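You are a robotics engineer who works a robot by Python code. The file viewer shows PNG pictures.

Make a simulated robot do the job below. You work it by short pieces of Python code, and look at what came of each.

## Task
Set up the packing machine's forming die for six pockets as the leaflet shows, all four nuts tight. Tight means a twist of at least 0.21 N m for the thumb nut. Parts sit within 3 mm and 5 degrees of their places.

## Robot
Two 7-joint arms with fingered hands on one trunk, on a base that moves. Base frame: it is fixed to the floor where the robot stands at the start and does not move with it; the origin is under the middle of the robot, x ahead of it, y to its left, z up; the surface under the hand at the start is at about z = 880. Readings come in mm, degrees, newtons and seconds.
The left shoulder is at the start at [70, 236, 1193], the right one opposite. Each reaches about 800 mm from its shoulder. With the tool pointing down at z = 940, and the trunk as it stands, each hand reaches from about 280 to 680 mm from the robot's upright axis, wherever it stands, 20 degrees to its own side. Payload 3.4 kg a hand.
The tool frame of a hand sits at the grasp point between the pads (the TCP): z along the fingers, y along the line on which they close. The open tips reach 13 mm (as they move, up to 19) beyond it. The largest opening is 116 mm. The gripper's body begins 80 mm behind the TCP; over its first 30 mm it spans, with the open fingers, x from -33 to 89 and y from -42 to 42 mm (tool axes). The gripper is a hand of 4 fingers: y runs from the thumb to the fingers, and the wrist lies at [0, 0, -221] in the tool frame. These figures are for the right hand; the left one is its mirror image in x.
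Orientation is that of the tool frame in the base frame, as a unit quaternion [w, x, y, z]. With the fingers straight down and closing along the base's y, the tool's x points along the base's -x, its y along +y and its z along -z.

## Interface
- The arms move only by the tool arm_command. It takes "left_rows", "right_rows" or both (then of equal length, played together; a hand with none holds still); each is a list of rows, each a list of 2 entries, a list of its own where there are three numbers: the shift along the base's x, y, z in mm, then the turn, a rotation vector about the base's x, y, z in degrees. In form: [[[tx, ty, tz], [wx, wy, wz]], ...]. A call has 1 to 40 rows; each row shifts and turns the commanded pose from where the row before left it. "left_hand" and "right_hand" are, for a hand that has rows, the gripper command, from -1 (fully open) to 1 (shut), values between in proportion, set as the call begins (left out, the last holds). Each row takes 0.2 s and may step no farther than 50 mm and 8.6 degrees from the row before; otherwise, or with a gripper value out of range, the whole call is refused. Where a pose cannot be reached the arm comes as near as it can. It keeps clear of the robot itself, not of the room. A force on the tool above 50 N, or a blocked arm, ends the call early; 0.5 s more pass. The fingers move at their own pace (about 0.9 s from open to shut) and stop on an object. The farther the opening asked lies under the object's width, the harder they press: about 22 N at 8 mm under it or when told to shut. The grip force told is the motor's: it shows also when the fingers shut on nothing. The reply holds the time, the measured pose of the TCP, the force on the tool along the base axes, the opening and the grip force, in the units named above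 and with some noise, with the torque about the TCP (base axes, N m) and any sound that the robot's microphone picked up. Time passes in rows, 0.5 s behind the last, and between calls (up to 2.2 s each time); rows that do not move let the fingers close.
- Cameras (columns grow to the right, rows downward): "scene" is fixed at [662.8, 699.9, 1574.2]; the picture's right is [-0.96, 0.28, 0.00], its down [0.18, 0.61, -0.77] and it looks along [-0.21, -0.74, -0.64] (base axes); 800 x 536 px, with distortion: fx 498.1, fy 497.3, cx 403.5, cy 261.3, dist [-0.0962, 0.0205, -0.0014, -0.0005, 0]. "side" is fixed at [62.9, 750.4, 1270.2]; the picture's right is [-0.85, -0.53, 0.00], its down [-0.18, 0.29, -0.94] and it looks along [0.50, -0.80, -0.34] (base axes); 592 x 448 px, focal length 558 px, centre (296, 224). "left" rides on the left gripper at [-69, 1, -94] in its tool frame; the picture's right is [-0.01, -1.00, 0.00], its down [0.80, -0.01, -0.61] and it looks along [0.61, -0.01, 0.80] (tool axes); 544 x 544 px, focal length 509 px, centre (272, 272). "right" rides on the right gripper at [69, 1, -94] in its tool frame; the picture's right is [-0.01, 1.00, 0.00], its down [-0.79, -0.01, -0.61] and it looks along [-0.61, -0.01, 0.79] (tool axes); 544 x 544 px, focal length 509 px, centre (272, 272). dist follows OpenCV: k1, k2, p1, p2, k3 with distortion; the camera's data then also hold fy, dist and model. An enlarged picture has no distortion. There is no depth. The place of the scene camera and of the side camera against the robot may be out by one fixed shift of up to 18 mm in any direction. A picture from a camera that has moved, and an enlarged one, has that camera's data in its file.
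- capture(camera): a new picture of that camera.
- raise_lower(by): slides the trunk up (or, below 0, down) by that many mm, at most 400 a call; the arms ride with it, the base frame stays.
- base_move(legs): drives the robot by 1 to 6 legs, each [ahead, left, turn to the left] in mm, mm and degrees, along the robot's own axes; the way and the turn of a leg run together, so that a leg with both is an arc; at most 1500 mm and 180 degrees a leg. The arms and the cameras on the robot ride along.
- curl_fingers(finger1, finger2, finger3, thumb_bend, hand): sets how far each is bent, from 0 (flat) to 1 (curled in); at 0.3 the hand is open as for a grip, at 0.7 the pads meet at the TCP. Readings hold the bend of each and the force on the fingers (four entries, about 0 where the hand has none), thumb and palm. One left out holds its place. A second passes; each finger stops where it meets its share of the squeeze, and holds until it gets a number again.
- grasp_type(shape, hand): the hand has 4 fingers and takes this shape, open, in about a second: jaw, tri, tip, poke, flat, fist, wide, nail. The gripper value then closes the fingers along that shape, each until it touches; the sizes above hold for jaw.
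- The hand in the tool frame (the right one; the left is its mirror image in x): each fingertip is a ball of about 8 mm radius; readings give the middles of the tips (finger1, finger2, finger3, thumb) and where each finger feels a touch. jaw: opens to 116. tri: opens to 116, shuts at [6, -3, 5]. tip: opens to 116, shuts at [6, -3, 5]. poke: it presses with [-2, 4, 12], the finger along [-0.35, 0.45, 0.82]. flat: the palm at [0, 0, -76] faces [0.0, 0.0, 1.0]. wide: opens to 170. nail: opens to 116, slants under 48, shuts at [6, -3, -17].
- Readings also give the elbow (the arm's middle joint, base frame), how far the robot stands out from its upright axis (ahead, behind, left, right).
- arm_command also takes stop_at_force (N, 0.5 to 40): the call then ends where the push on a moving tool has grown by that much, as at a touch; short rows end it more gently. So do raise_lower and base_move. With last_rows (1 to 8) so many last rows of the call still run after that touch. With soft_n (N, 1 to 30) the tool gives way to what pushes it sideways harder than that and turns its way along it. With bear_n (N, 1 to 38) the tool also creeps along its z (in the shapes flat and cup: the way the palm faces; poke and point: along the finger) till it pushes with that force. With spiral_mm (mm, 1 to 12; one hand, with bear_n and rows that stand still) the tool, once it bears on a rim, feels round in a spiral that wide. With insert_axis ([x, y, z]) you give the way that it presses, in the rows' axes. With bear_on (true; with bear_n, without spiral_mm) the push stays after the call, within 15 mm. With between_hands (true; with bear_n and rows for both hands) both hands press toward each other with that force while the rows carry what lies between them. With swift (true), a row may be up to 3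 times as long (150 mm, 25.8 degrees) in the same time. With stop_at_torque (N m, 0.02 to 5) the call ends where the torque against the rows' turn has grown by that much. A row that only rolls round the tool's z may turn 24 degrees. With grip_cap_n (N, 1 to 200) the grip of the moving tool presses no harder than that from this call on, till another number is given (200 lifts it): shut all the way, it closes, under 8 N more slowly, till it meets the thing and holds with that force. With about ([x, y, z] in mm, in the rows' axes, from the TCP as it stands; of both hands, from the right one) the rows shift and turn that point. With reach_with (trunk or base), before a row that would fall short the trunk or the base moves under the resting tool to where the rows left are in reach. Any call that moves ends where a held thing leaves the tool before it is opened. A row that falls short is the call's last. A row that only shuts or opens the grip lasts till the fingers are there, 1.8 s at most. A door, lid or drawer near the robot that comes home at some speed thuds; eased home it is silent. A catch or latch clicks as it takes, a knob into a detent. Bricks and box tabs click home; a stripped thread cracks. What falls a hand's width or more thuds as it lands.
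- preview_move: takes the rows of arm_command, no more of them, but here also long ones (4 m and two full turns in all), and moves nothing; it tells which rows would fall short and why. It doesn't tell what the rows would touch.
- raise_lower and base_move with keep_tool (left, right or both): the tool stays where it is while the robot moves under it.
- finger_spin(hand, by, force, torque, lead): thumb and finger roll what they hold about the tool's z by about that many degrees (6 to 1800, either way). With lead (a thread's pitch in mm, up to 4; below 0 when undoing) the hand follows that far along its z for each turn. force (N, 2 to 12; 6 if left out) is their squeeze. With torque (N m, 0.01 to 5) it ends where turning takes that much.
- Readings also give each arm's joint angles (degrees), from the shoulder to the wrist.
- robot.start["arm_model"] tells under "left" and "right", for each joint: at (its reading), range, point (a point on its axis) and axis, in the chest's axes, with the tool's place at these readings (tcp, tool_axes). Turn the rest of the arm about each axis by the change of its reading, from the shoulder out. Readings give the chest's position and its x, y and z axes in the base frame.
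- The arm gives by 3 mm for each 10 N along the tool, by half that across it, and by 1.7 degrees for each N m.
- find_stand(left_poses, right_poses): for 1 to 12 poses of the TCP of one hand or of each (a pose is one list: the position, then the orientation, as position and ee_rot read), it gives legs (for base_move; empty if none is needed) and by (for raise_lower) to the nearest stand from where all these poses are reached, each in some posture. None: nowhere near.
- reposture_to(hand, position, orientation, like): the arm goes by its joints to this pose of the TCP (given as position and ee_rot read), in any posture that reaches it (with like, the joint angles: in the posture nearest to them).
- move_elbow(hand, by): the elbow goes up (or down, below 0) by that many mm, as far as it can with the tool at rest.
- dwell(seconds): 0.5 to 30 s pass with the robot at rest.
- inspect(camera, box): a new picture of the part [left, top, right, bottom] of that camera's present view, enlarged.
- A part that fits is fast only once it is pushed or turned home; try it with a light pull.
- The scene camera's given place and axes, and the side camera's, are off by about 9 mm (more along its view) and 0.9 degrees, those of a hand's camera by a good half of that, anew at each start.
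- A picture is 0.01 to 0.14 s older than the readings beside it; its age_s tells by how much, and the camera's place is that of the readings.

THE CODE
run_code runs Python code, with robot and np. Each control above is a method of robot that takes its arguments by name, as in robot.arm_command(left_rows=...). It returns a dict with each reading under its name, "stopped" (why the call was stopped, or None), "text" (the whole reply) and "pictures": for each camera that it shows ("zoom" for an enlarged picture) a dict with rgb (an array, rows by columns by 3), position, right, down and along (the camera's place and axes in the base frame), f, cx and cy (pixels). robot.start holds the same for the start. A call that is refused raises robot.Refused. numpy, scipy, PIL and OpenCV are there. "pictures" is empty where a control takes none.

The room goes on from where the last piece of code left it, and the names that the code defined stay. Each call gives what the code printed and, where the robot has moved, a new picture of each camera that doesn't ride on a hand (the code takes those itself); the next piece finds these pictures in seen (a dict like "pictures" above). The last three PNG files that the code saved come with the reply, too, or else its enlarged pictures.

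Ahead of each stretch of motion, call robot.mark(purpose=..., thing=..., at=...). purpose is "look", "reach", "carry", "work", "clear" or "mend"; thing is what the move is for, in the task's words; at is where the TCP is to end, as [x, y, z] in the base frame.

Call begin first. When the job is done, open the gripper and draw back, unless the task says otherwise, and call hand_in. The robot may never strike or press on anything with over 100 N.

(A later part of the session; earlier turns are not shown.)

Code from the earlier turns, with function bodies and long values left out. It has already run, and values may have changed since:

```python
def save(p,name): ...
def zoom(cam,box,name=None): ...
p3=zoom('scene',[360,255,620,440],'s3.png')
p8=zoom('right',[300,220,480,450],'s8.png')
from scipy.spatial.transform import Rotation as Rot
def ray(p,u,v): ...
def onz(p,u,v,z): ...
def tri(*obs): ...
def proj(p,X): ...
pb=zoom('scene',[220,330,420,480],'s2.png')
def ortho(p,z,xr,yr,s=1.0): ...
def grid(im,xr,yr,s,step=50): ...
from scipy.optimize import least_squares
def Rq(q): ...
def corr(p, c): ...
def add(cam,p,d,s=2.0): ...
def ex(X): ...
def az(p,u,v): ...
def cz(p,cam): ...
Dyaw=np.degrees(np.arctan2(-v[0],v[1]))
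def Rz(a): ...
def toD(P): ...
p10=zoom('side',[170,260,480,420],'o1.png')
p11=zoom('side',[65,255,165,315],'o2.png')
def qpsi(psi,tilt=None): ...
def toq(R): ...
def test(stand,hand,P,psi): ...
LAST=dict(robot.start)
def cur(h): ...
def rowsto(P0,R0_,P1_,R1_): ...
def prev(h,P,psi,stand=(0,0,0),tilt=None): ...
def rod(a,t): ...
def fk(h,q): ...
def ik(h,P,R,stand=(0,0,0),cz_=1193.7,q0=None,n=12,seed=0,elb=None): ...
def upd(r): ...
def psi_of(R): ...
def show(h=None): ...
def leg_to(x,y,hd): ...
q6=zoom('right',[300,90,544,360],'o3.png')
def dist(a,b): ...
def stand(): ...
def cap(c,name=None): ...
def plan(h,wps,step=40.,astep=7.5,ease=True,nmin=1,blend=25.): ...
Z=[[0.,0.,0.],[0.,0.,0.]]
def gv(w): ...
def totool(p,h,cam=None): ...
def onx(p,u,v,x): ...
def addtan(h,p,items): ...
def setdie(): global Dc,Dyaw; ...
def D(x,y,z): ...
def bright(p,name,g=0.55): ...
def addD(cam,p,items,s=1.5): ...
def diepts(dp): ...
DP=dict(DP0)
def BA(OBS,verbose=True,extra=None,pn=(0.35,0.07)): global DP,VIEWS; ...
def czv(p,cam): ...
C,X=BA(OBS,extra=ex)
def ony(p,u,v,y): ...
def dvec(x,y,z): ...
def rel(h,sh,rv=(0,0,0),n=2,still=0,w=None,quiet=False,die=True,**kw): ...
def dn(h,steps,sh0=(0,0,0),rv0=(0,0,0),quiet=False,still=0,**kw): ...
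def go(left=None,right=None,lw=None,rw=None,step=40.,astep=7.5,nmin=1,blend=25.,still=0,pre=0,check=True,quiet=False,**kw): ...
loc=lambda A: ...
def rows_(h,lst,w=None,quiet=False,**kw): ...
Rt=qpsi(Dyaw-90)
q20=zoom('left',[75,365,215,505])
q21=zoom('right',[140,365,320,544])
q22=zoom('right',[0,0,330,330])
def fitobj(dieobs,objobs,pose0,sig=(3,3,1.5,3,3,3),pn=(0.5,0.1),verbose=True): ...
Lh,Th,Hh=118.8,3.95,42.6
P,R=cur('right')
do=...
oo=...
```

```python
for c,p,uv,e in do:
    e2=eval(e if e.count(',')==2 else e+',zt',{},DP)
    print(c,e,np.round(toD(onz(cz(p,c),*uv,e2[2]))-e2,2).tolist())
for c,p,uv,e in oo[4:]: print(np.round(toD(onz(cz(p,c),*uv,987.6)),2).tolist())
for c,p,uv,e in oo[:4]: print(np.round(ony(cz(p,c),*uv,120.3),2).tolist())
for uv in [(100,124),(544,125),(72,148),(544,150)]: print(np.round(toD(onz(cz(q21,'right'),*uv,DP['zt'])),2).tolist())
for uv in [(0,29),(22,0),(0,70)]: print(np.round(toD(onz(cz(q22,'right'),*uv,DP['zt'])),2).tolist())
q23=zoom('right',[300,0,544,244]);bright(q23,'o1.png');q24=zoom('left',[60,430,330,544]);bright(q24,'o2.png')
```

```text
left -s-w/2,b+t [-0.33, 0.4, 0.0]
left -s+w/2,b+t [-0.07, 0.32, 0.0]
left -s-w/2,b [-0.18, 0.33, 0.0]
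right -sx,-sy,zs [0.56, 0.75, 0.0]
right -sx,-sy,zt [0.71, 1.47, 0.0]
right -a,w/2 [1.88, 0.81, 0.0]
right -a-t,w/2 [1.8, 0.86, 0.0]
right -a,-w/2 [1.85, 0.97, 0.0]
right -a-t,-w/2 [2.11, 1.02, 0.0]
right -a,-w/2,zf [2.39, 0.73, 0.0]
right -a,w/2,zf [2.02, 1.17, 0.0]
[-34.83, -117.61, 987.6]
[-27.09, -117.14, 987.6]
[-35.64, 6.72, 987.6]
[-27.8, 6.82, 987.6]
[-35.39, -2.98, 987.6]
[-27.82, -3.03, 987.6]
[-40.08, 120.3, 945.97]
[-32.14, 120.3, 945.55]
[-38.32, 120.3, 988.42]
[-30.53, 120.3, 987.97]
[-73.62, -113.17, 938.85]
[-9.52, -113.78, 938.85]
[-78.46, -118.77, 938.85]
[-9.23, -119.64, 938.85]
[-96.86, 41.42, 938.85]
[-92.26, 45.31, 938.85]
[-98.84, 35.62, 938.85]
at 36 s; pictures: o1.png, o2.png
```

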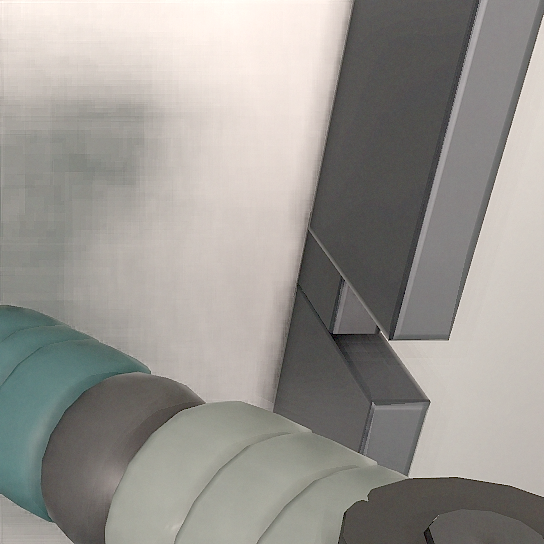

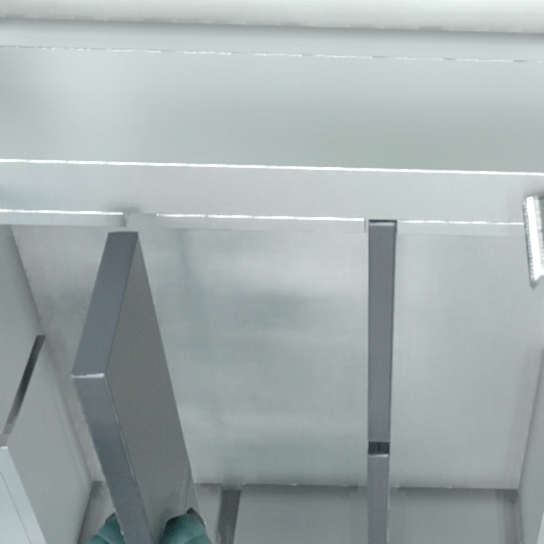

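```python
def fitobj(dieobs,objobs,pose0,sig=(3,3,1.5,3,3,3),pn=(1.0,0.3),verbose=True):
    """obs: (cam,pic,uv,point) or (cam,pic,uv,pointA,pointB) for a pixel on the line AB; die frame or part frame"""
    cs=sorted({o[0] for o in dieobs+objobs})
    def dp(e):
        if isinstance(e,str):
            if e.count(',')==1: e+=',zt'
            e=eval(e,{},DP)
        return D(*e)
    dw=[[dp(e) for e in o[3:]] for o in dieobs]
    def one(q,uv,pts):
        s=max(1.0,q['f']/1300);w=proj(q,np.array(pts))
        if len(pts)==1: return list((w[0]-uv)/s)
        t=w[1]-w[0];t/=np.linalg.norm(t);e=np.array(uv)-w[0];return [(e[0]*t[1]-e[1]*t[0])/s]
    def res(x,det=False):
        Rr=Rot.from_rotvec(np.radians(x[3:6])).as_matrix();r=[];cache={}
        V={c:x[6+6*i:12+6*i] for i,c in enumerate(cs)}
        def Q(c,p):
            if id(p) not in cache: cache[id(p)]=corr(p,C[c]+V[c])
            return cache[id(p)]
        for o,pts in zip(dieobs,dw): r.append(one(Q(o[0],o[1]),o[2],pts))
        for o in objobs: r.append(one(Q(o[0],o[1]),o[2],[D(*(x[:3]+Rr@np.array(e,float))) for e in o[3:]]))
        if det: return r
        r.append((x[:6]-pose0)/sig)
        for c in cs: r.append(V[c]/([pn[0]]*3+[pn[1]]*3))
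        return np.concatenate(r)
    s=least_squares(res,np.concatenate([pose0,np.zeros(6*len(cs))]),loss='soft_l1')
    cov=np.linalg.inv(s.jac.T@s.jac)
    if verbose:
        print('pose',np.round(s.x[:6],2).tolist(),'sd',np.round(np.sqrt(np.diag(cov))[:6],2).tolist())
        print('cams',cs,np.round(s.x[6:],2).tolist());print('res',[np.round(a,1).tolist() for a in res(s.x,True)])
    return s.x[:6]
do2=do+[('right',q21,uv,'-a,-b','a,-b') for uv in [(100,124),(544,125)]]+[('right',q21,uv,'-a,-b-t','a,-b-t') for uv in [(72,148),(544,150)]]+[('left',q24,(366,218),'s-w/2,b+t'),('left',q24,(397,219),'s+w/2,b+t'),('left',q24,(6,447),'-a,-w/2'),('left',q24,(222,488),'-s-w/2,-b,zf'),('left',q24,(242,488),'-s+w/2,-b,zf')]
do2+=[('right',q23,(390,340),(29.2,4.8,937.7)),('right',q23,(449,340),(37.1,4.8,937.7)),('right',q23,(372,403),(29.2,-4.8,937.7)),('right',q23,(430,401),(37.1,-4.8,937.7))]
ps=fitobj(do2,oo,np.array([-33,1,P[2]-39.5,0,0,0.]))
```

```text
pose [-34.09, 2.3, 946.1, 0.16, 2.25, 0.73] sd [0.22, 0.41, 0.31, 0.08, 0.3, 0.07]
cams ['left', 'right'] [-0.1, 2.91, 0.21, 0.48, 0.04, 0.12, -0.44, 0.74, -0.73, 0.19, -0.16, -0.64]
res [[0.8, 0.3], [-0.4, -0.1], [0.0, 0.3], [-1.8, -2.3], [-0.6, 1.3], [0.1, 0.2], [1.0, 0.1], [0.0, 0.6], [-1.0, 0.5], [-1.3, 0.9], [1.2, 3.2], [-1.5], [0.7], [-1.1], [0.5], [-1.3, 0.6], [0.6, 0.3], [1.7, 2.2], [-0.6, -1.0], [-0.2, -0.6], [-0.5, -3.2], [0.5, -3.0], [0.6, -0.9], [0.3, 1.3], [0.2, -0.9], [0.0, -0.9], [-0.6, 0.1], [0.1, 0.4], [-0.8, 0.0], [0.4, -0.2], [-0.0, 1.0], [0.6, 0.3], [-1.4, 0.5], [1.1, -1.1]]
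at 36 s; pictures: none, as the robot has not moved
```

```python
r=rows_('right',[(-0.15,-1.05,-2,-0.05,-1.1,-0.35)]*2)
q20=zoom('left',[75,365,215,505]);bright(q20,'o1.png')
q21=zoom('right',[140,365,320,544]);bright(q21,'o2.png')
q22=zoom('right',[0,0,330,330]);bright(q22,'o3.png')
```

```text
moved(die) [-2.59, -2.95, -3.0] rot [0.01, -2.19, -0.88] TCP(die) [-33.9  -1.9 981. ]
right [ 350.5 -178.3  981. ] psi -87.32 tiltxy [2.03, -0.2] F [-0.6, 0.1, -2.1] T [-0.01, -0.02, 0.02] w 5.3 g 22.7 q [91.0, 30.0, -87.0, 137.0, 91.0, -93.0, 123.0]
t 37.1 stopped None base [76.2, -220.1, 19.7] chest [78.8, -217.7, 1187.4]
tips [[19.2, 6.6, 3.7], [-19.3, 7.9, 3.0], [-18.8, -9.6, 3.8], [19.6, -10.1, 3.5]] ff [19.9, 19.9, 20.2, 0.0, 19.7, 0.0]
at 37 s; pictures: scene, side, o1.png, o2.png, o3.png
```

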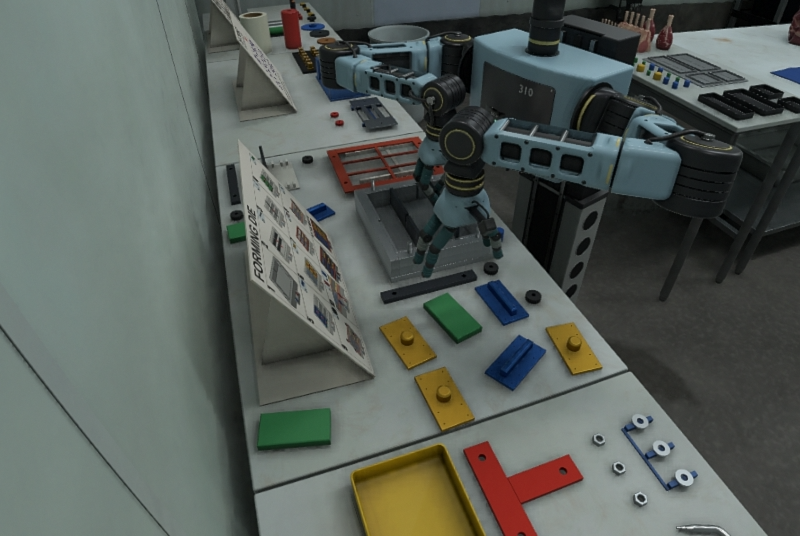

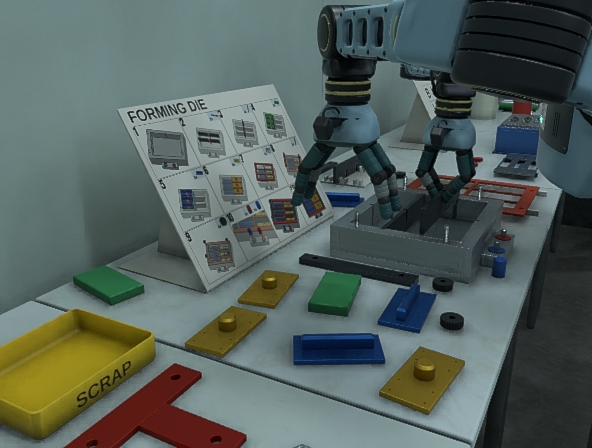

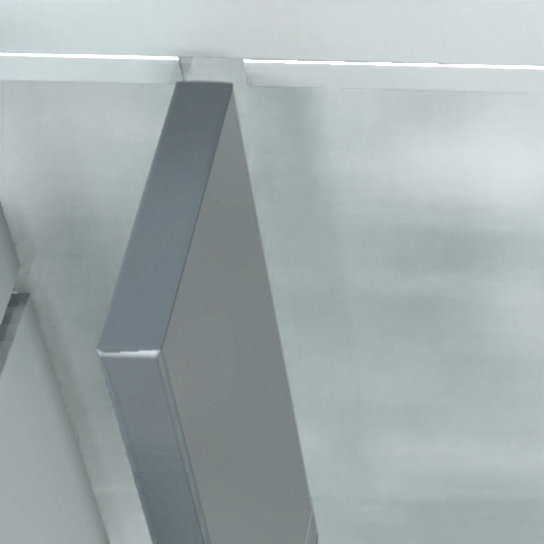

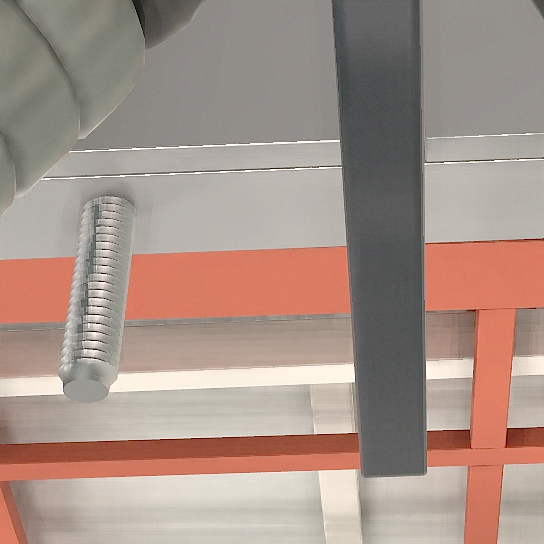

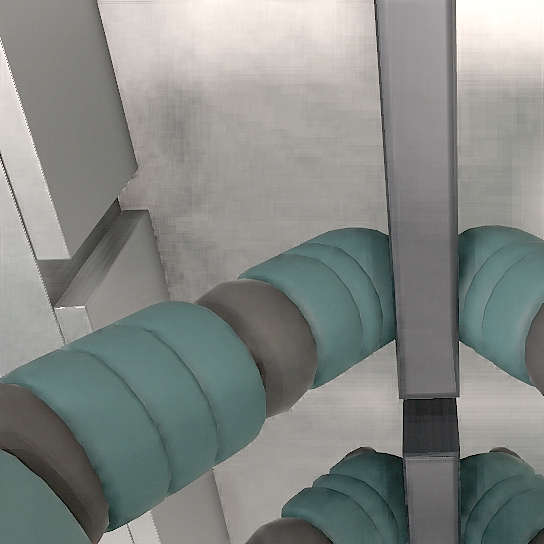

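```python
P,R=cur('right')
do=[('left',q20,(178,57),'-s-w/2,b+t'),('left',q20,(244,59),'-s+w/2,b+t'),('right',q21,(86,391),'-sx,-sy,zs'),('right',q21,(109,206),'-sx,-sy,zt'),
    ('right',q22,(71,259),'-a,w/2'),('right',q22,(37,260),'-a-t,w/2'),('right',q22,(85,306),'-a,-w/2'),('right',q22,(54,307),'-a-t,-w/2'),('right',q22,(149,210),'-a,-w/2,zf'),('right',q22,(138,170),'-a,w/2,zf')]
do+=[('right',q21,uv,'-a,-b','a,-b') for uv in [(72,151),(544,132)]]+[('right',q21,uv,'-a,-b-t','a,-b-t') for uv in [(44,179),(544,158)]]
oo=[('left',q20,(176,83),(-Th,Lh,0)),('left',q20,(233,83),(Th,Lh,0)),('left',q20,(97,352),(-Th,Lh,Hh)),('left',q20,(162,351),(Th,Lh,Hh)),
    ('right',q21,(362,477),(-Th,-Lh,Hh)),('right',q21,(426,475),(Th,-Lh,Hh)),('right',q22,(399,399),(-Th,4.8,Hh)),('right',q22,(459,398),(Th,4.8,Hh)),('right',q22,(404,457),(-Th,-4.8,Hh)),('right',q22,(459,457),(Th,-4.8,Hh))]
ps=fitobj(do,oo,np.array([-33,0,P[2]-39.5,0,0,0.]),pn=(0.8,0.2))
```

```text
pose [-33.99, -0.88, 941.38, 0.18, 0.14, -0.21] sd [0.25, 0.46, 0.33, 0.08, 0.32, 0.08]
cams ['left', 'right'] [0.04, 0.13, -0.12, -0.02, 0.04, 0.03, -1.24, 1.62, 0.91, 0.25, -0.01, -0.41]
res [[0.8, 0.4], [-0.5, 0.1], [-0.0, -2.3], [1.2, 3.1], [-0.1, -0.1], [-0.0, -0.1], [0.8, 0.0], [-0.8, 0.0], [-1.2, 1.0], [-0.3, 0.1], [-0.5], [0.8], [-1.9], [0.2], [0.4, -1.1], [-0.2, -0.2], [0.3, -0.3], [-0.5, 1.2], [-0.7, 0.3], [0.5, -0.3], [0.0, 0.9], [0.3, 0.1], [-1.4, 0.4], [0.9, -1.5]]
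at 37 s; pictures: none, as the robot has not moved
```

```python
r=dn('right',[0.2,0.5,1.5,2,2,3,4,5,5,5,5,5,4,3,2],sh0=(0.9,0.8,0),rv0=(-0.1,0,0.2),stop_at_force=6)
q=zoom('left',[75,340,315,544]);bright(q,'o1.png');bright(cap('right'),'o2.png',0.7)
```

```text
moved(die) [1.03, 2.14, -46.2] rot [0.08, -0.08, 0.0] TCP(die) [-32.9   0.3 934.8]
right [ 351.4 -176.1  934.8] psi -87.32 tiltxy [2.11, -0.11] F [-0.4, 0.1, 2.5] T [0.02, 0.01, -0.03] w 5.0 g 22.0 q [86.0, 30.0, -94.0, 136.0, 81.0, -90.0, 123.0]
t 40.4 stopped None base [76.2, -220.1, 19.7] chest [78.5, -217.8, 1187.5]
at 40 s; pictures: scene, side, o1.png, o2.png
```

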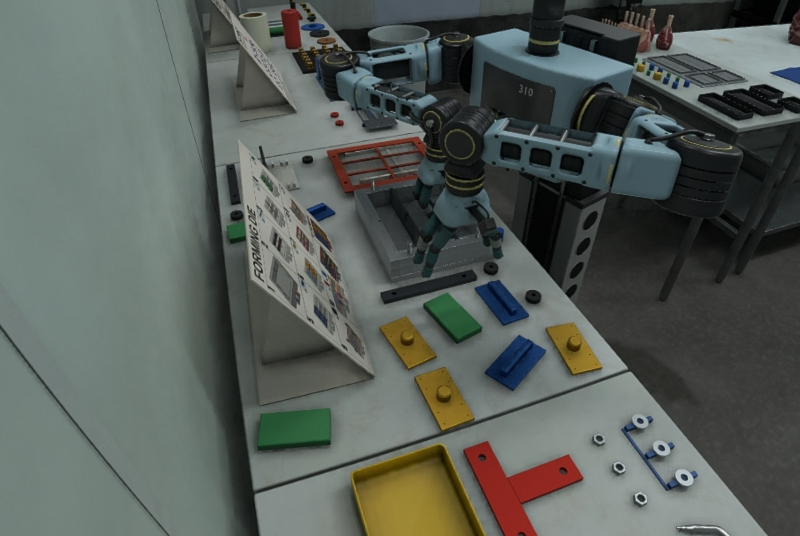

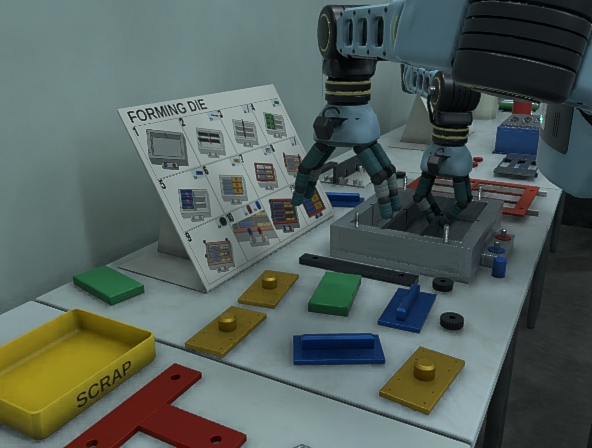

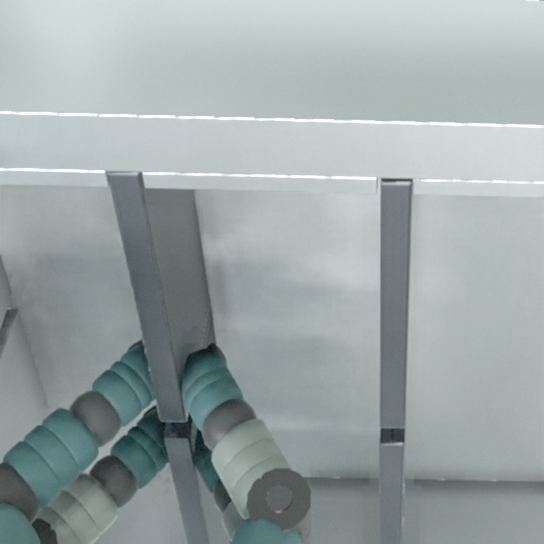

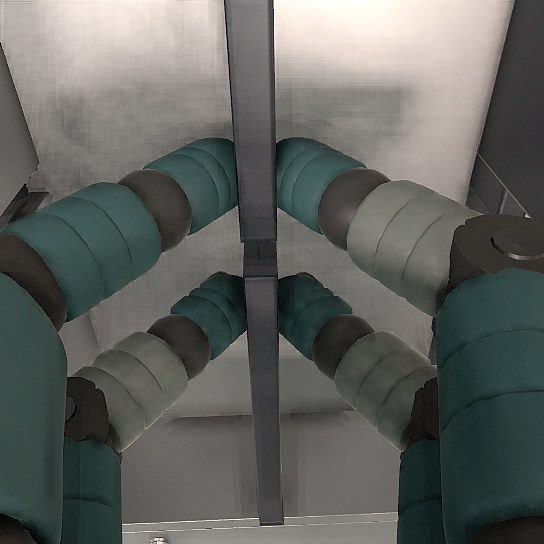

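```python
cc=np.mean([X[k] for k in ['cmn','cmf','cpn','cpf']],0);v=X['cpn']+X['cpf']-X['cmn']-X['cmf'];cyaw=np.degrees(np.arctan2(-v[0],v[1]));print(cc,cyaw,np.linalg.norm(v)/2)
Rc=qpsi(cyaw-90);P,R=cur('right')
robot.mark(purpose='clear',thing='second long divider',at=list(map(float,P+[0,0,30])))
r=upd(robot.arm_command(right_rows=[Z],right_hand=gv(19)))
robot.mark(purpose='reach',thing='cross divider',at=list(map(float,cc+[0,0,-4])))
r=go(right=[(P+[0,0,30],R),(P+[15,-15,75],R),((670,-490,1000),Rc),(cc+[0,0,50],Rc),(cc+[0,0,20],Rc)],step=45,blend=30)
R7=cap('right');bright(R7,'o1.png',0.7)
```

```text
[ 711.1 -534.7  929.3] 3.1107539733686638 199.08693576811228
right [ 713.2 -537.4  947.6] psi -86.44 tiltxy [0.32, 0.17] F [-0.5, -0.4, 1.5] T [-0.03, -0.05, -0.03] w 20.7 g 0.1 q [78.0, 71.0, -77.0, 72.0, 86.0, -89.0, 16.0]
t 47.8 stopped None base [76.2, -220.1, 19.7] chest [79.9, -218.2, 1192.1]
at 48 s; pictures: scene, side, o1.png
```

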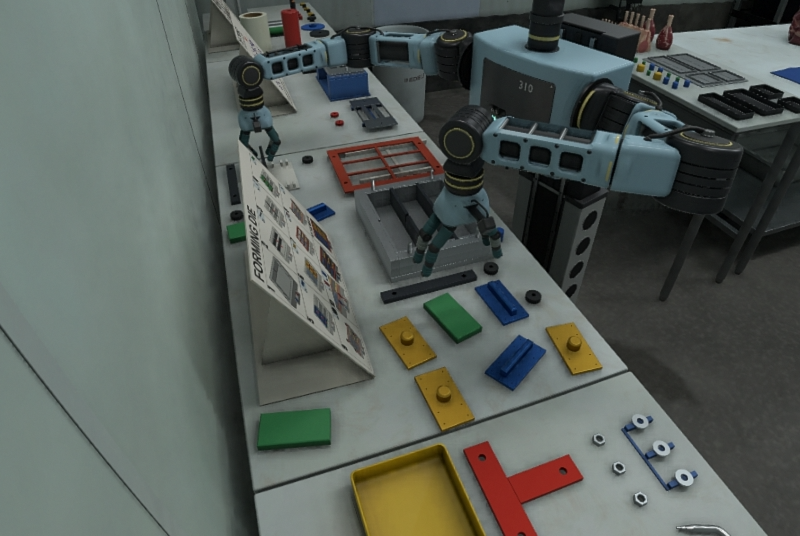

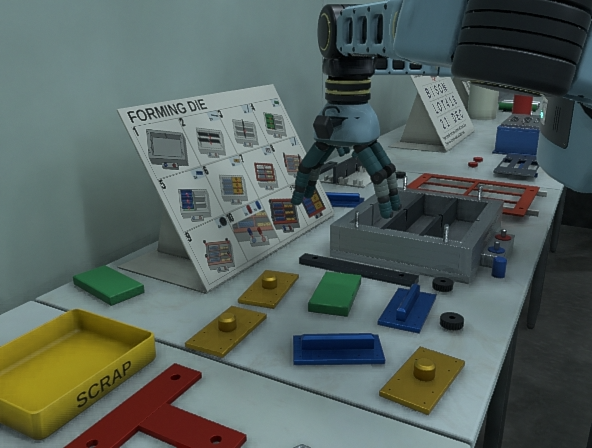

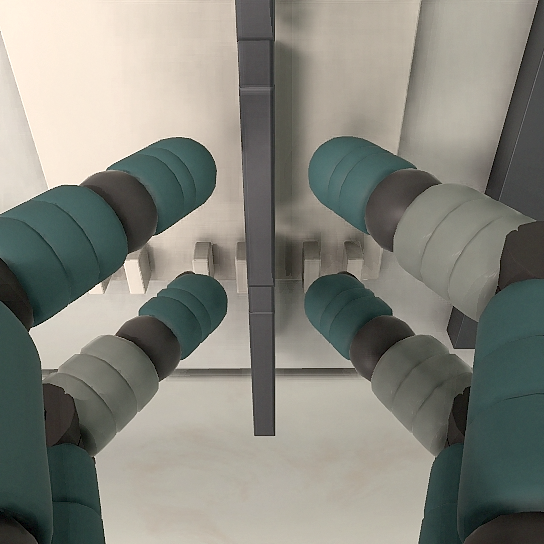

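```python
P,R=cur('right');Q=cz(R7,'right')
pts=[Rz(-Dyaw)@(onz(Q,*uv,929.3)-P) for uv in [(238,39),(274,39),(240,87),(274,87),(249,286),(274,286),(250,312),(274,312),(254,436),(275,436)]]
pts=np.array(pts);print(pts)
m=pts[:8].mean(0);print(m,'yaw',np.degrees(np.arctan2(-(pts[:2,0].mean()-pts[8:,0].mean()),pts[:2,1].mean()-pts[8:,1].mean())))
```

```text
[[ -5.   43.1 -18.3]
 [  2.3  43.1 -18.3]
 [ -5.1  33.5 -18.3]
 [  2.2  33.4 -18.3]
 [ -5.2 -21.6 -18.3]
 [  1.9 -21.7 -18.3]
 [ -5.2 -31.4 -18.3]
 [  1.8 -31.5 -18.3]
 [ -5.9 -92.1 -18.3]
 [  1.7 -92.2 -18.3]]
[ -1.5   5.9 -18.3] yaw -0.30983751562582873
at 48 s; pictures: none, as the robot has not moved
```

```python
r=rows_('right',[(-1.0,3.0,-6,0,0,-0.3),(-0.5,1.8,-8),(0,0,-7),(0,0,-3)])
r=rows_('right',[(0,0,0)]*2,w=0)
if LAST['right_width']>1.5 and min(np.array(LAST['right_finger forces'])[[0,1,2,4]])>8:
    robot.mark(purpose='carry',thing='cross divider',at=list(map(float,D(0,0,933))))
    r=rows_('right',[(0,0,5),(0,0,10),(0,0,12)])
R8=cap('right');bright(R8,'o1.png',0.7)
```

```text
moved(die) [-1.99, 5.13, -24.0] rot [0.01, 0.16, -0.49] TCP(die) [ 304.1 -377.4  923.6]
right [ 710.9 -532.4  923.6] psi -86.92 tiltxy [0.16, 0.17] F [0.1, -0.1, -0.3] T [0.03, -0.01, 0.0] w 20.7 g 0.0 q [75.0, 71.0, -78.0, 72.0, 86.0, -86.0, 18.0]
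t 49.0 stopped None base [76.2, -220.1, 19.7] chest [79.5, -219.8, 1189.2]
tips [[19.2, 17.0, 4.0], [-18.7, 18.3, 4.3], [-18.2, -18.0, 5.0], [18.6, -18.7, 4.2]] ff [0.0, 0.0, 0.0, 0.0, 0.0, 0.0]
moved(die) [-0.97, 0.56, 0.2] rot [0.0, 0.0, 0.0] TCP(die) [ 303.2 -376.8  923.8]
right [ 709.9 -531.9  923.8] psi -86.92 tiltxy [0.16, 0.17] F [0.6, -0.5, -0.2] T [0.02, -0.01, 0.01] w 5.6 g 22.0 q [75.0, 71.0, -78.0, 73.0, 86.0, -87.0, 18.0]
t 51.1 stopped None base [76.2, -220.1, 19.7] chest [79.9, -220.0, 1189.1]
tips [[19.4, 10.7, 3.7], [-18.0, 10.4, 3.9], [-17.7, -7.7, 3.6], [18.8, -7.3, 3.3]] ff [19.8, 19.5, 19.3, 0.0, 19.8, 0.0]
moved(die) [-1.04, 0.97, 28.0] rot [0.0, 0.0, 0.0] TCP(die) [ 302.1 -375.9  951.8]
right [ 708.8 -531.   951.8] psi -86.92 tiltxy [0.16, 0.17] F [-0.4, 0.3, -1.9] T [0.03, -0.02, -0.02] w 5.7 g 21.3 q [78.0, 72.0, -76.0, 74.0, 86.0, -91.0, 18.0]
t 52.1 stopped None base [76.2, -220.1, 19.7] chest [79.7, -220.0, 1189.1]
tips [[19.4, 10.7, 3.7], [-18.0, 10.4, 3.9], [-17.7, -7.7, 3.6], [18.8, -7.3, 3.3]] ff [19.8, 19.4, 19.3, 0.1, 19.7, 0.0]
at 52 s; pictures: scene, side, o1.png
```

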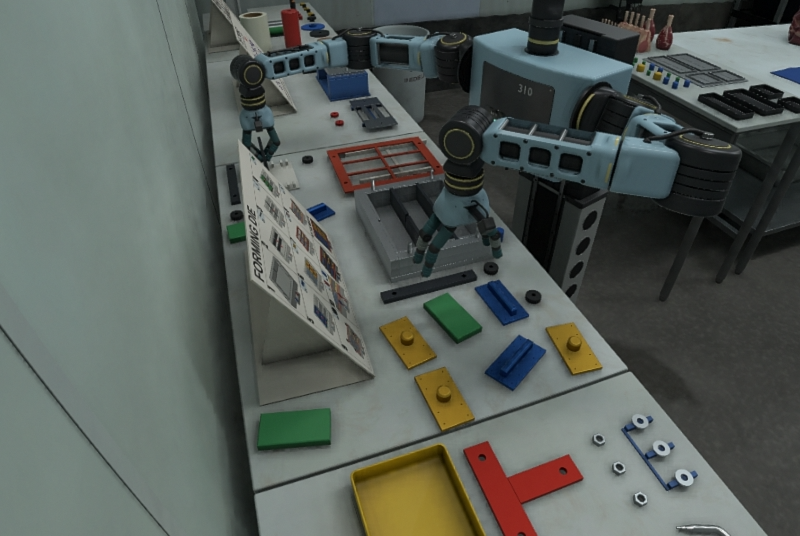

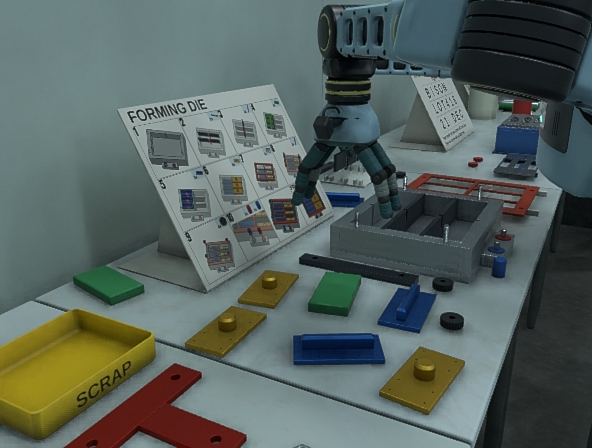

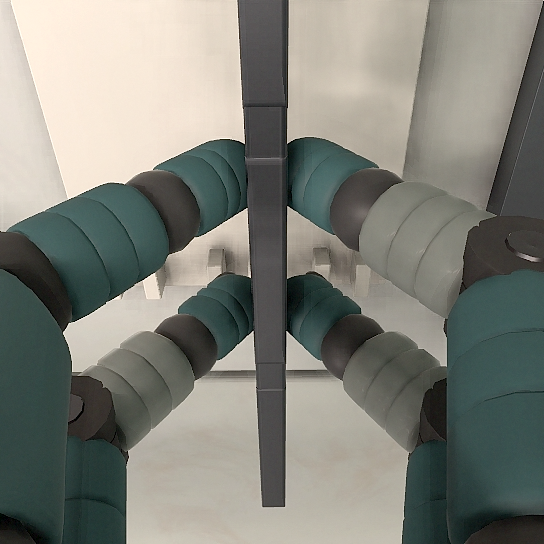

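```python
P,R=cur('right');Rt=qpsi(Dyaw)
r=go(right=[(P+[0,0,30],R),((650,-480,1025),qpsi(-75)),(D(25,-35,1026),qpsi(Dyaw-5)),(D(0,-1.3,1005),Rt),(D(0,-1.3,983),Rt)],step=45,blend=40)
print(toD(cur('right')[0]))
bright(cap('right'),'o1.png',0.6)
q25=zoom('left',[40,370,400,544]);bright(q25,'o2.png');q26=zoom('scene',[370,170,490,250]);bright(q26,'o3.png',0.8)
```

```text
right [ 385.1 -176.   983.1] psi 3.32 tiltxy [0.0, -0.11] F [0.0, -0.7, -3.4] T [-0.01, -0.01, -0.01] w 5.6 g 22.1 q [84.0, 34.0, -81.0, 132.0, 90.0, -98.0, 24.0]
t 56.6 stopped None base [76.2, -220.1, 19.7] chest [79.4, -216.3, 1185.0]
[  0.8  -1.7 983.1]
at 57 s; pictures: scene, side, o1.png, o2.png, o3.png
```

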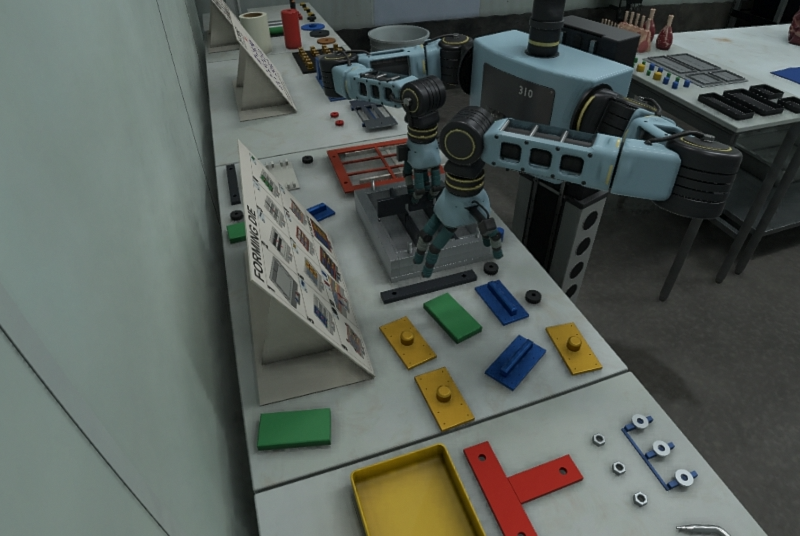

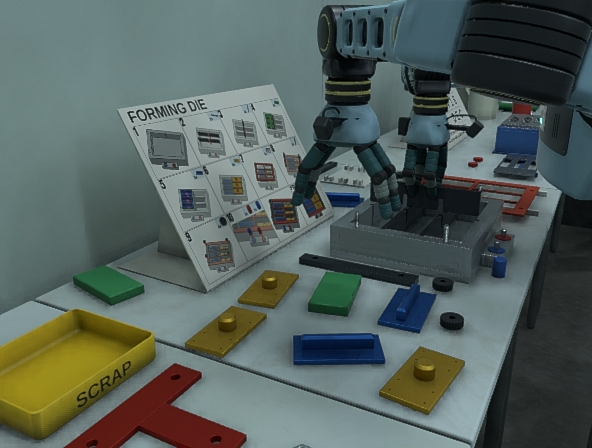

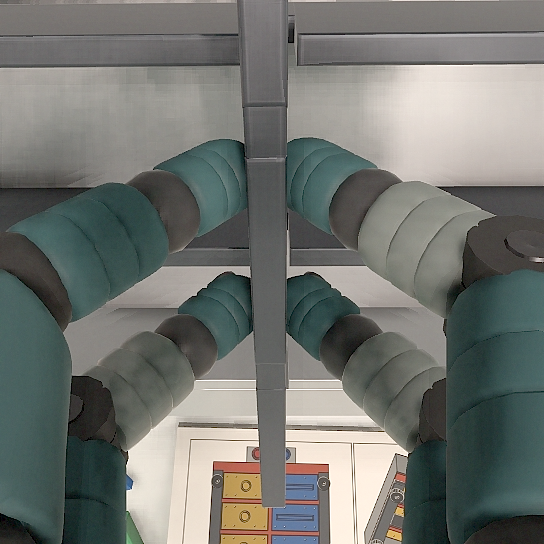

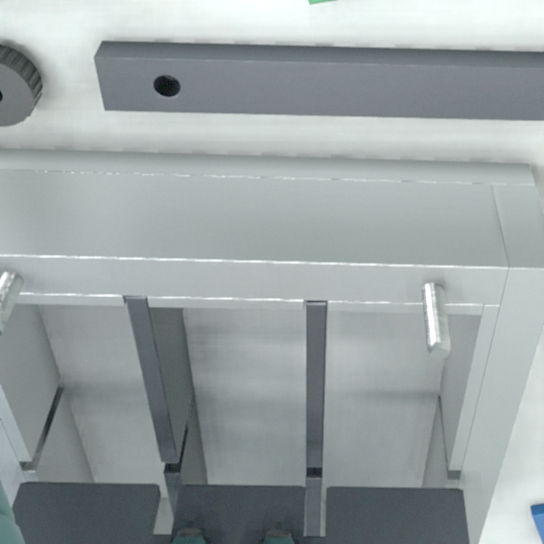

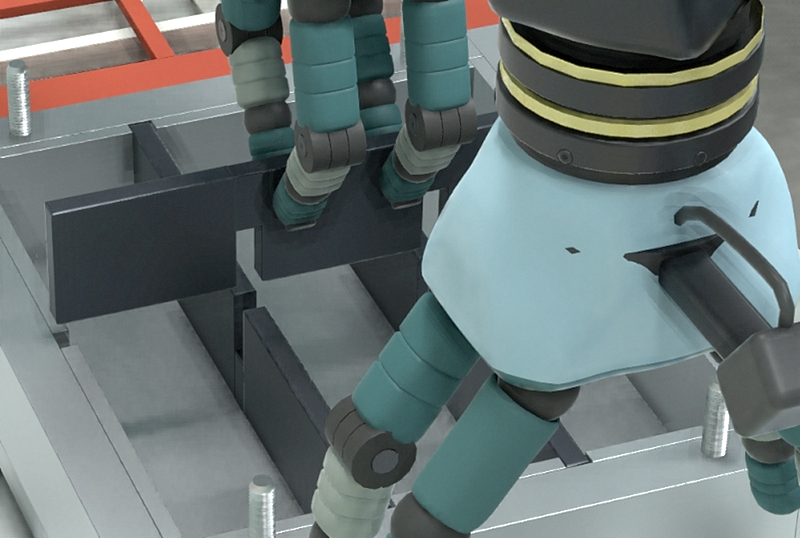

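```python
q27=zoom('right',[190,0,370,180]);bright(q27,'o1.png',0.6)
q28=zoom('right',[170,220,390,520]);bright(q28,'o2.png',0.6)
q29=zoom('side',[385,165,490,240]);bright(q29,'o3.png',0.6)
```

```text
at 57 s; pictures: o1.png, o2.png, o3.png
```

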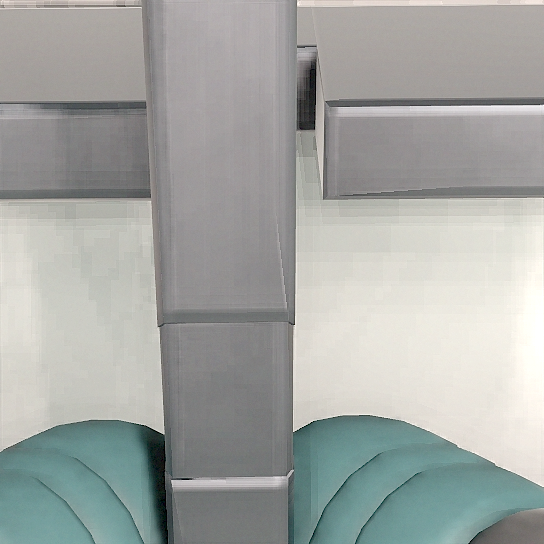

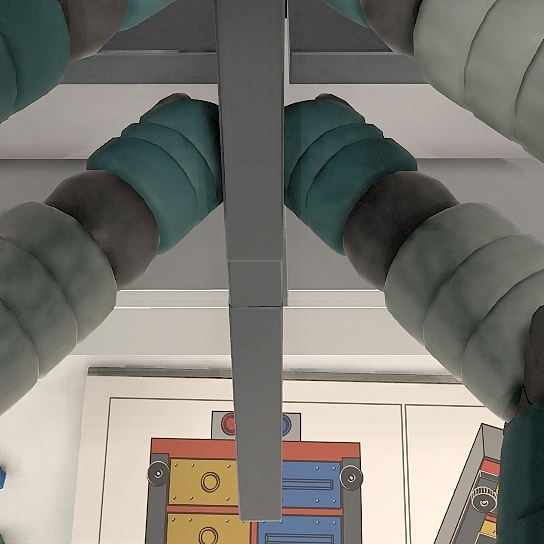

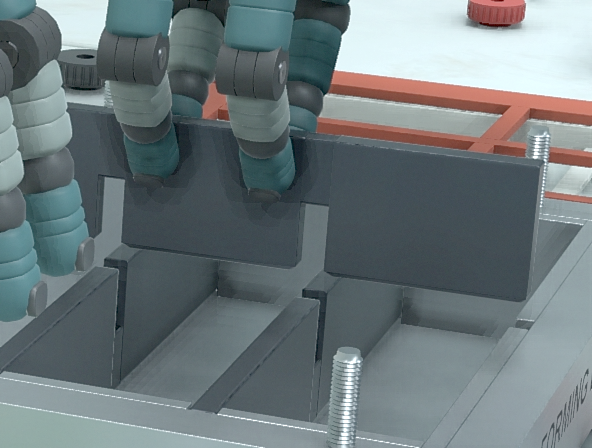

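```python
P,R=cur('right');Lc=99.5;zd=937.7
do=[('right',q27,(0,199),(-29.1,-50,zd),(-29.1,50,zd)),('right',q27,(544,197),(-29.1,-50,zd),(-29.1,50,zd)),('right',q27,(323,199),(-29.1,4.8,zd)),('right',q28,(289,84),(37,4.8,zd)),
    ('right',q28,(287,290),'a,w/2'),('right',q28,(287,306),'a+t,w/2'),('right',q28,(120,290),'a,-b','a,b'),('right',q28,(385,290),'a,-b','a,b'),('right',q28,(105,307),'a+t,-b','a+t,b'),('right',q28,(390,307),'a+t,-b','a+t,b'),
    ('side',q29,(515,327),'-a,w/2'),('side',q29,(531,329),'-a-t,w/2'),('side',q29,(518,320),'-a,-w/2'),('side',q29,(321,300),(-37,4.8,zd)),('side',q29,(302,290),(-29.1,-4.8,zd)),('side',q29,(326,293),(-37,-4.8,zd)),('side',q29,(119,269),(29.1,4.8,zd)),('side',q29,(104,259),(37,-4.8,zd)),('side',q29,(127,261),(29.1,-4.8,zd)),
    ('left',q25,(20,462),'-a-t,w/2'),('left',q25,(33,462),'-a,w/2'),('left',q25,(447,470),'a,w/2'),('left',q25,(462,470),'a+t,w/2'),('left',q25,(124,296),'-s-w/2,b+t'),('left',q25,(147,296),'-s+w/2,b+t'),('left',q25,(304,300),'s-w/2,b+t'),('left',q25,(328,300),'s+w/2,b+t')]
oo=[('right',q27,(158,325),(-37.8,-Th,Hh)),('right',q27,(295,323),(-37.8,Th,Hh)),('right',q27,(168,479),(-28.2,-Th,Hh)),('right',q27,(293,475),(-28.2,Th,Hh)),
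    ('right',q28,(227,261),(28.2,-Th,Hh)),('right',q28,(283,261),(28.2,Th,Hh)),('right',q28,(229,307),(37.8,-Th,Hh)),('right',q28,(283,307),(37.8,Th,Hh)),('right',q28,(240,521),(Lc,-Th,Hh)),('right',q28,(281,521),(Lc,Th,Hh)),
    ('side',q29,(526,301),(-Lc,Th,0)),('side',q29,(325,274),(-37.8,Th,0)),('side',q29,(297,268),(-28.2,Th,0)),('side',q29,(122,245),(28.2,Th,0)),('side',q29,(540,167),(-Lc,Th,Hh)),
    ('left',q25,(20,483),(-Lc,Th,0)),('left',q25,(159,485),(-37.8,Th,0)),('left',q25,(181,486),(-28.2,Th,0)),('left',q25,(304,487),(28.2,Th,0)),('left',q25,(328,488),(37.8,Th,0)),('left',q25,(464,489),(Lc,Th,0))]
ps=fitobj(do,oo,np.array([0,0,P[2]-38,0,0,0.]),pn=(1.0,0.2))
```

```text
pose [1.25, -2.59, 946.7, -0.4, -0.07, 0.51] sd [0.17, 0.52, 0.22, 0.73, 0.11, 0.1]
cams ['left', 'right', 'side'] [0.15, 2.02, 0.49, 0.34, -0.04, 0.1, -0.42, -0.23, -0.36, 0.09, 0.25, -0.4, -0.03, -0.02, 0.37, -0.03, -0.03, -0.07]
res [[0.2], [0.5], [-0.8, -0.6], [4.3, -1.1], [0.3, 0.1], [-0.1, 0.7], [-0.0], [0.2], [-0.4], [-0.1], [-2.4, -0.3], [-1.0, 0.1], [-1.1, -1.0], [0.1, 0.8], [1.0, -0.1], [1.3, 0.1], [0.1, 1.1], [0.5, 0.5], [0.6, 1.1], [-0.5, -0.3], [-0.6, -0.0], [2.2, -0.4], [-0.3, -0.2], [-1.1, 0.3], [0.8, 0.8], [0.1, 0.4], [0.8, 1.0], [0.3, -0.3], [-0.1, -0.2], [-1.8, -0.3], [0.9, 1.7], [-0.2, 0.9], [0.2, 0.3], [-0.0, -0.4], [-0.1, -1.0], [-0.4, 0.2], [0.8, -0.2], [-0.2, -0.2], [0.1, -1.0], [-0.8, -0.3], [0.4, -1.0], [0.0, 0.3], [1.2, -0.1], [0.0, -0.1], [-0.6, -0.8], [1.6, -0.0], [-1.1, -0.7], [-0.9, 0.2]]
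at 57 s; pictures: none, as the robot has not moved
```

```python
r=rows_('right',[(-0.62,1.3,-2.3,0,0,-0.25)]*2)
q27=zoom('right',[190,0,370,180]);bright(q27,'o1.png',0.6)
q28=zoom('right',[170,220,390,520]);bright(q28,'o2.png',0.6)
q29=zoom('side',[385,165,490,240]);bright(q29,'o3.png',0.6)
```

```text
moved(die) [-0.73, 2.85, -5.8] rot [-0.0, -0.11, -0.23] TCP(die) [  0.1   1.1 977.3]
right [ 384.2 -173.2  977.3] psi 3.09 tiltxy [0.12, -0.11] F [0.4, -0.2, -1.5] T [0.02, -0.02, 0.0] w 5.6 g 22.3 q [84.0, 33.0, -82.0, 131.0, 89.0, -97.0, 24.0]
t 57.3 stopped None base [76.2, -220.1, 19.7] chest [79.4, -216.1, 1185.0]
tips [[19.1, 9.2, 4.0], [-19.1, 9.1, 4.6], [-17.7, -7.7, 3.6], [18.8, -7.3, 3.3]] ff [19.4, 19.9, 20.0, 0.0, 19.3, 0.0]
at 57 s; pictures: scene, side, o1.png, o2.png, o3.png
```

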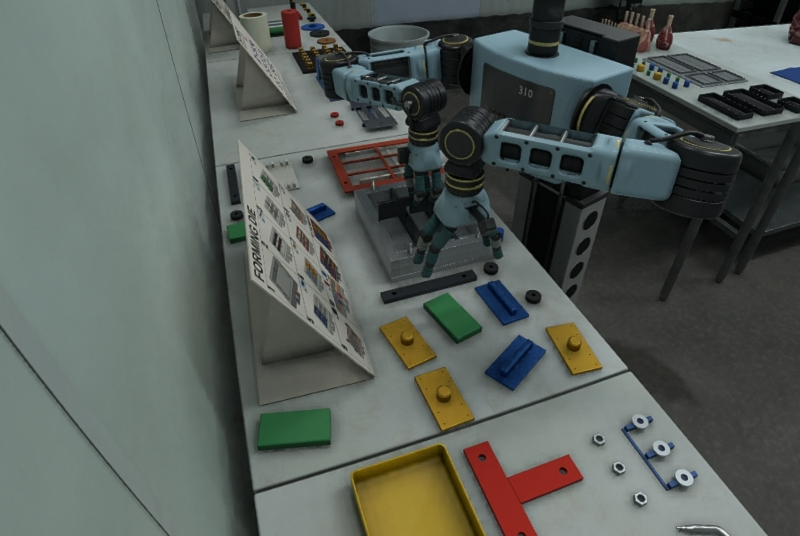

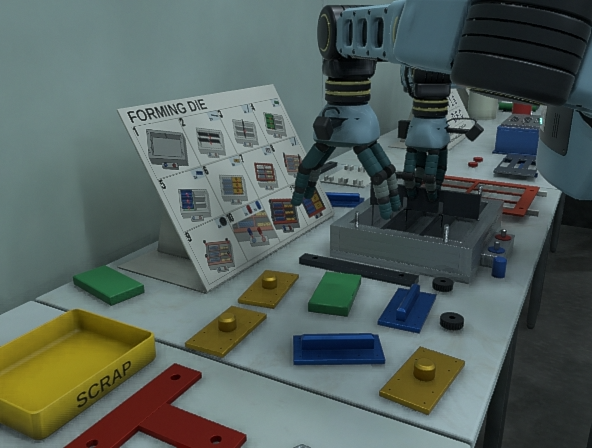

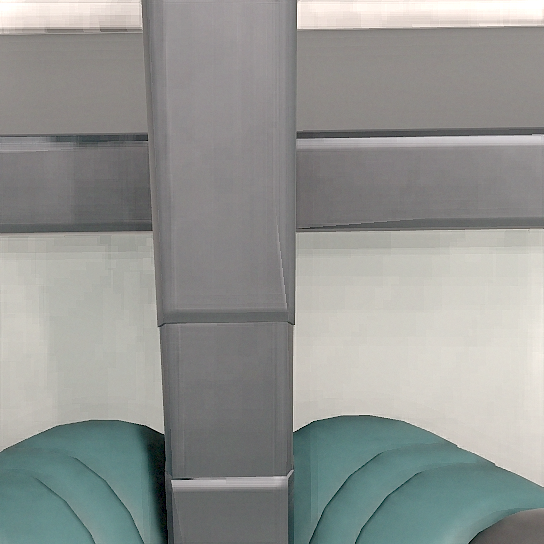

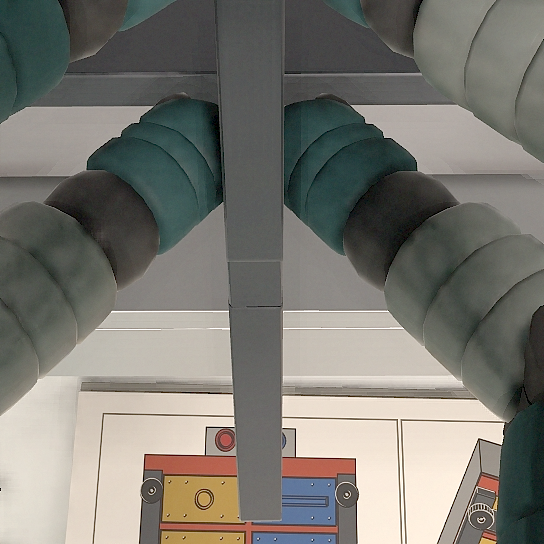

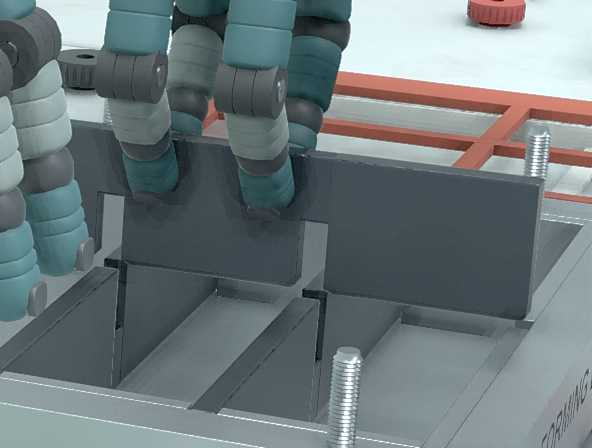

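```python
r=dn('right',[1,1.5,1.5,2,3,4,5,5,5,5,5,4,3,3],stop_at_force=6)
q=zoom('left',[40,370,400,544]);bright(q,'o1.png');bright(cap('right'),'o2.png',0.7)
```

```text
moved(die) [-0.3, 0.02, -46.9] rot [-0.11, 0.12, -0.23] TCP(die) [ -0.2   1.2 930.4]
right [ 383.9 -173.2  930.4] psi 2.86 tiltxy [0.01, -0.23] F [-0.7, 0.1, -0.6] T [-0.02, -0.04, -0.01] w 5.5 g 22.0 q [79.0, 34.0, -87.0, 131.0, 80.0, -94.0, 23.0]
t 60.5 stopped None base [76.2, -220.1, 19.7] chest [79.2, -216.3, 1185.1]
at 60 s; pictures: scene, side, o1.png, o2.png
```

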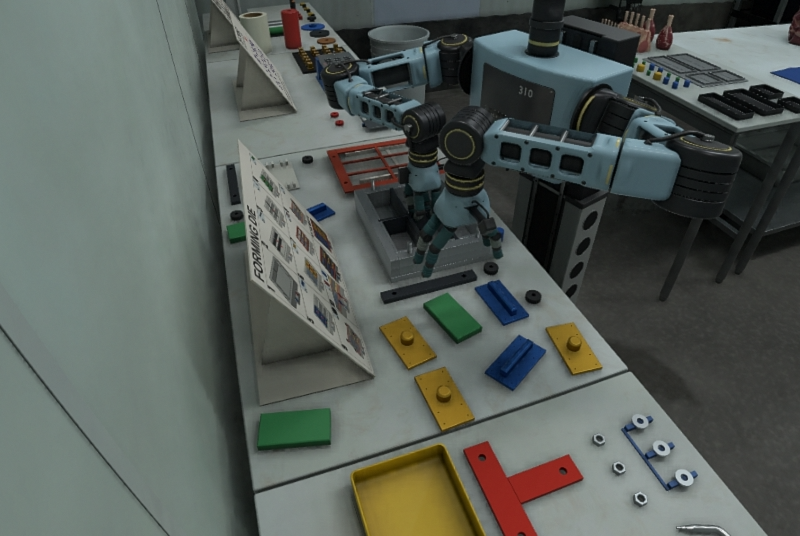

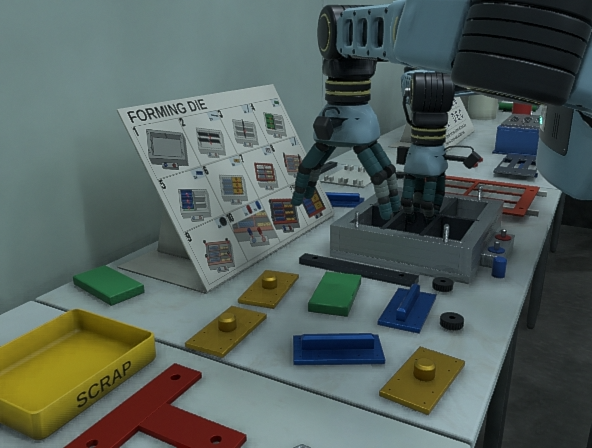

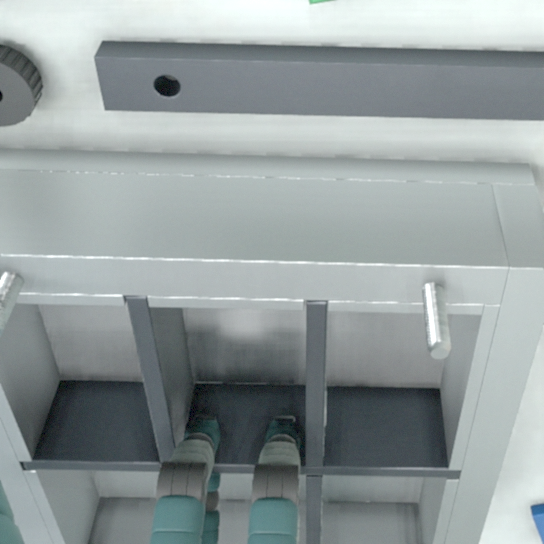

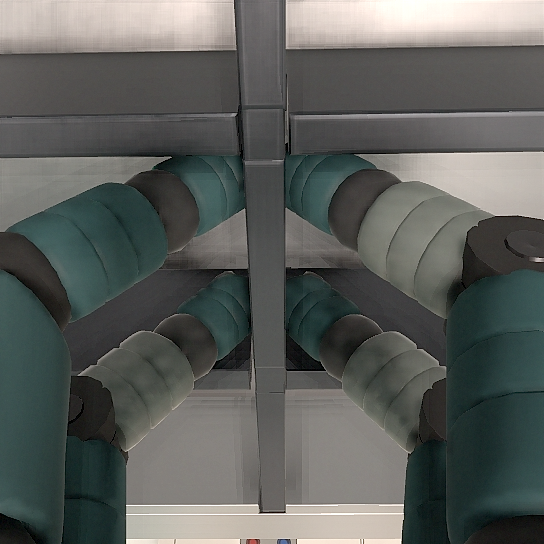

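```python
LG=cap('left')
qg=zoom('left',[180,0,400,220]);bright(qg,'o1.png',0.8)
ZT=880.0
def rect(pts):
    pts=np.array(pts);c=pts.mean(0);e=[pts[(i+1)%4]-pts[i] for i in range(4)];L=[np.linalg.norm(a[:2]) for a in e]
    i=0 if L[0]>L[1] else 1;v=e[i]-e[i+2];print('centre',c,'sides',np.round(L,1),'long dir',np.degrees(np.arctan2(v[1],v[0])));return c
P3=cz(p3,'scene');P10=cz(p10,'side');P11=cz(p11,'side');PB=cz(pb,'scene');Q6_=czv(q6,'right');P8=czv(p8,'right')
rect([tri((P3,*a),(P10,*b))[0] for a,b in [((204,138),(298,112)),((273,106),(366,118)),((368,204),(339,180)),((300,238),(264,171))]])
rect([tri((PB,*a),(P11,*b))[0] for a,b in [((199,295),(240,107)),((442,273),(467,223)),((442,386),(268,298)),((184,411),(46,174))]])
rect([tri((Q6_,*a),(P8,*b))[0] for a,b in [((262,337),(226,351)),((380,357),(354,342)),((288,522),(344,490)),((186,508),(229,498))]])
print(tri((Q6_,255,321),(P8,224,332)),tri((Q6_,373,341),(P8,350,322)))
print([onz(cz(LG,'left'),*uv,894.3) for uv in [(245,185),(356,168),(201,0),(343,0)]])
print('leaflet base edge',onz(Q6_,373,484,883),onz(Q6_,536,266,883))
```

```text
centre [411.5 105.1 895.2] sides [ 56.7 106.4  55.2 108.3] long dir 105.74613819361348
centre [723.1 261.5 895.7] sides [108.9  56.5 109.3  56.3] long dir 170.03148132324296
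centre [ 761.7 -291.2  895.2] sides [ 56.3 107.7  56.8 104.6] long dir 6.687412628700487
(array([ 713.9, -324.7,  879.9]), [0.1, 0.1]) (array([ 705.5, -268.5,  881.5]), [0.3, 0.3])
[array([399.1,  45.8, 894.3]), array([453.1,  60.6, 894.3]), array([375.8, 127.7, 894.3]), array([433.1, 133.4, 894.3])]
leaflet base edge [ 783.3 -221.   883. ] [ 646.3 -224.7  883. ]
at 60 s; pictures: o1.png
```

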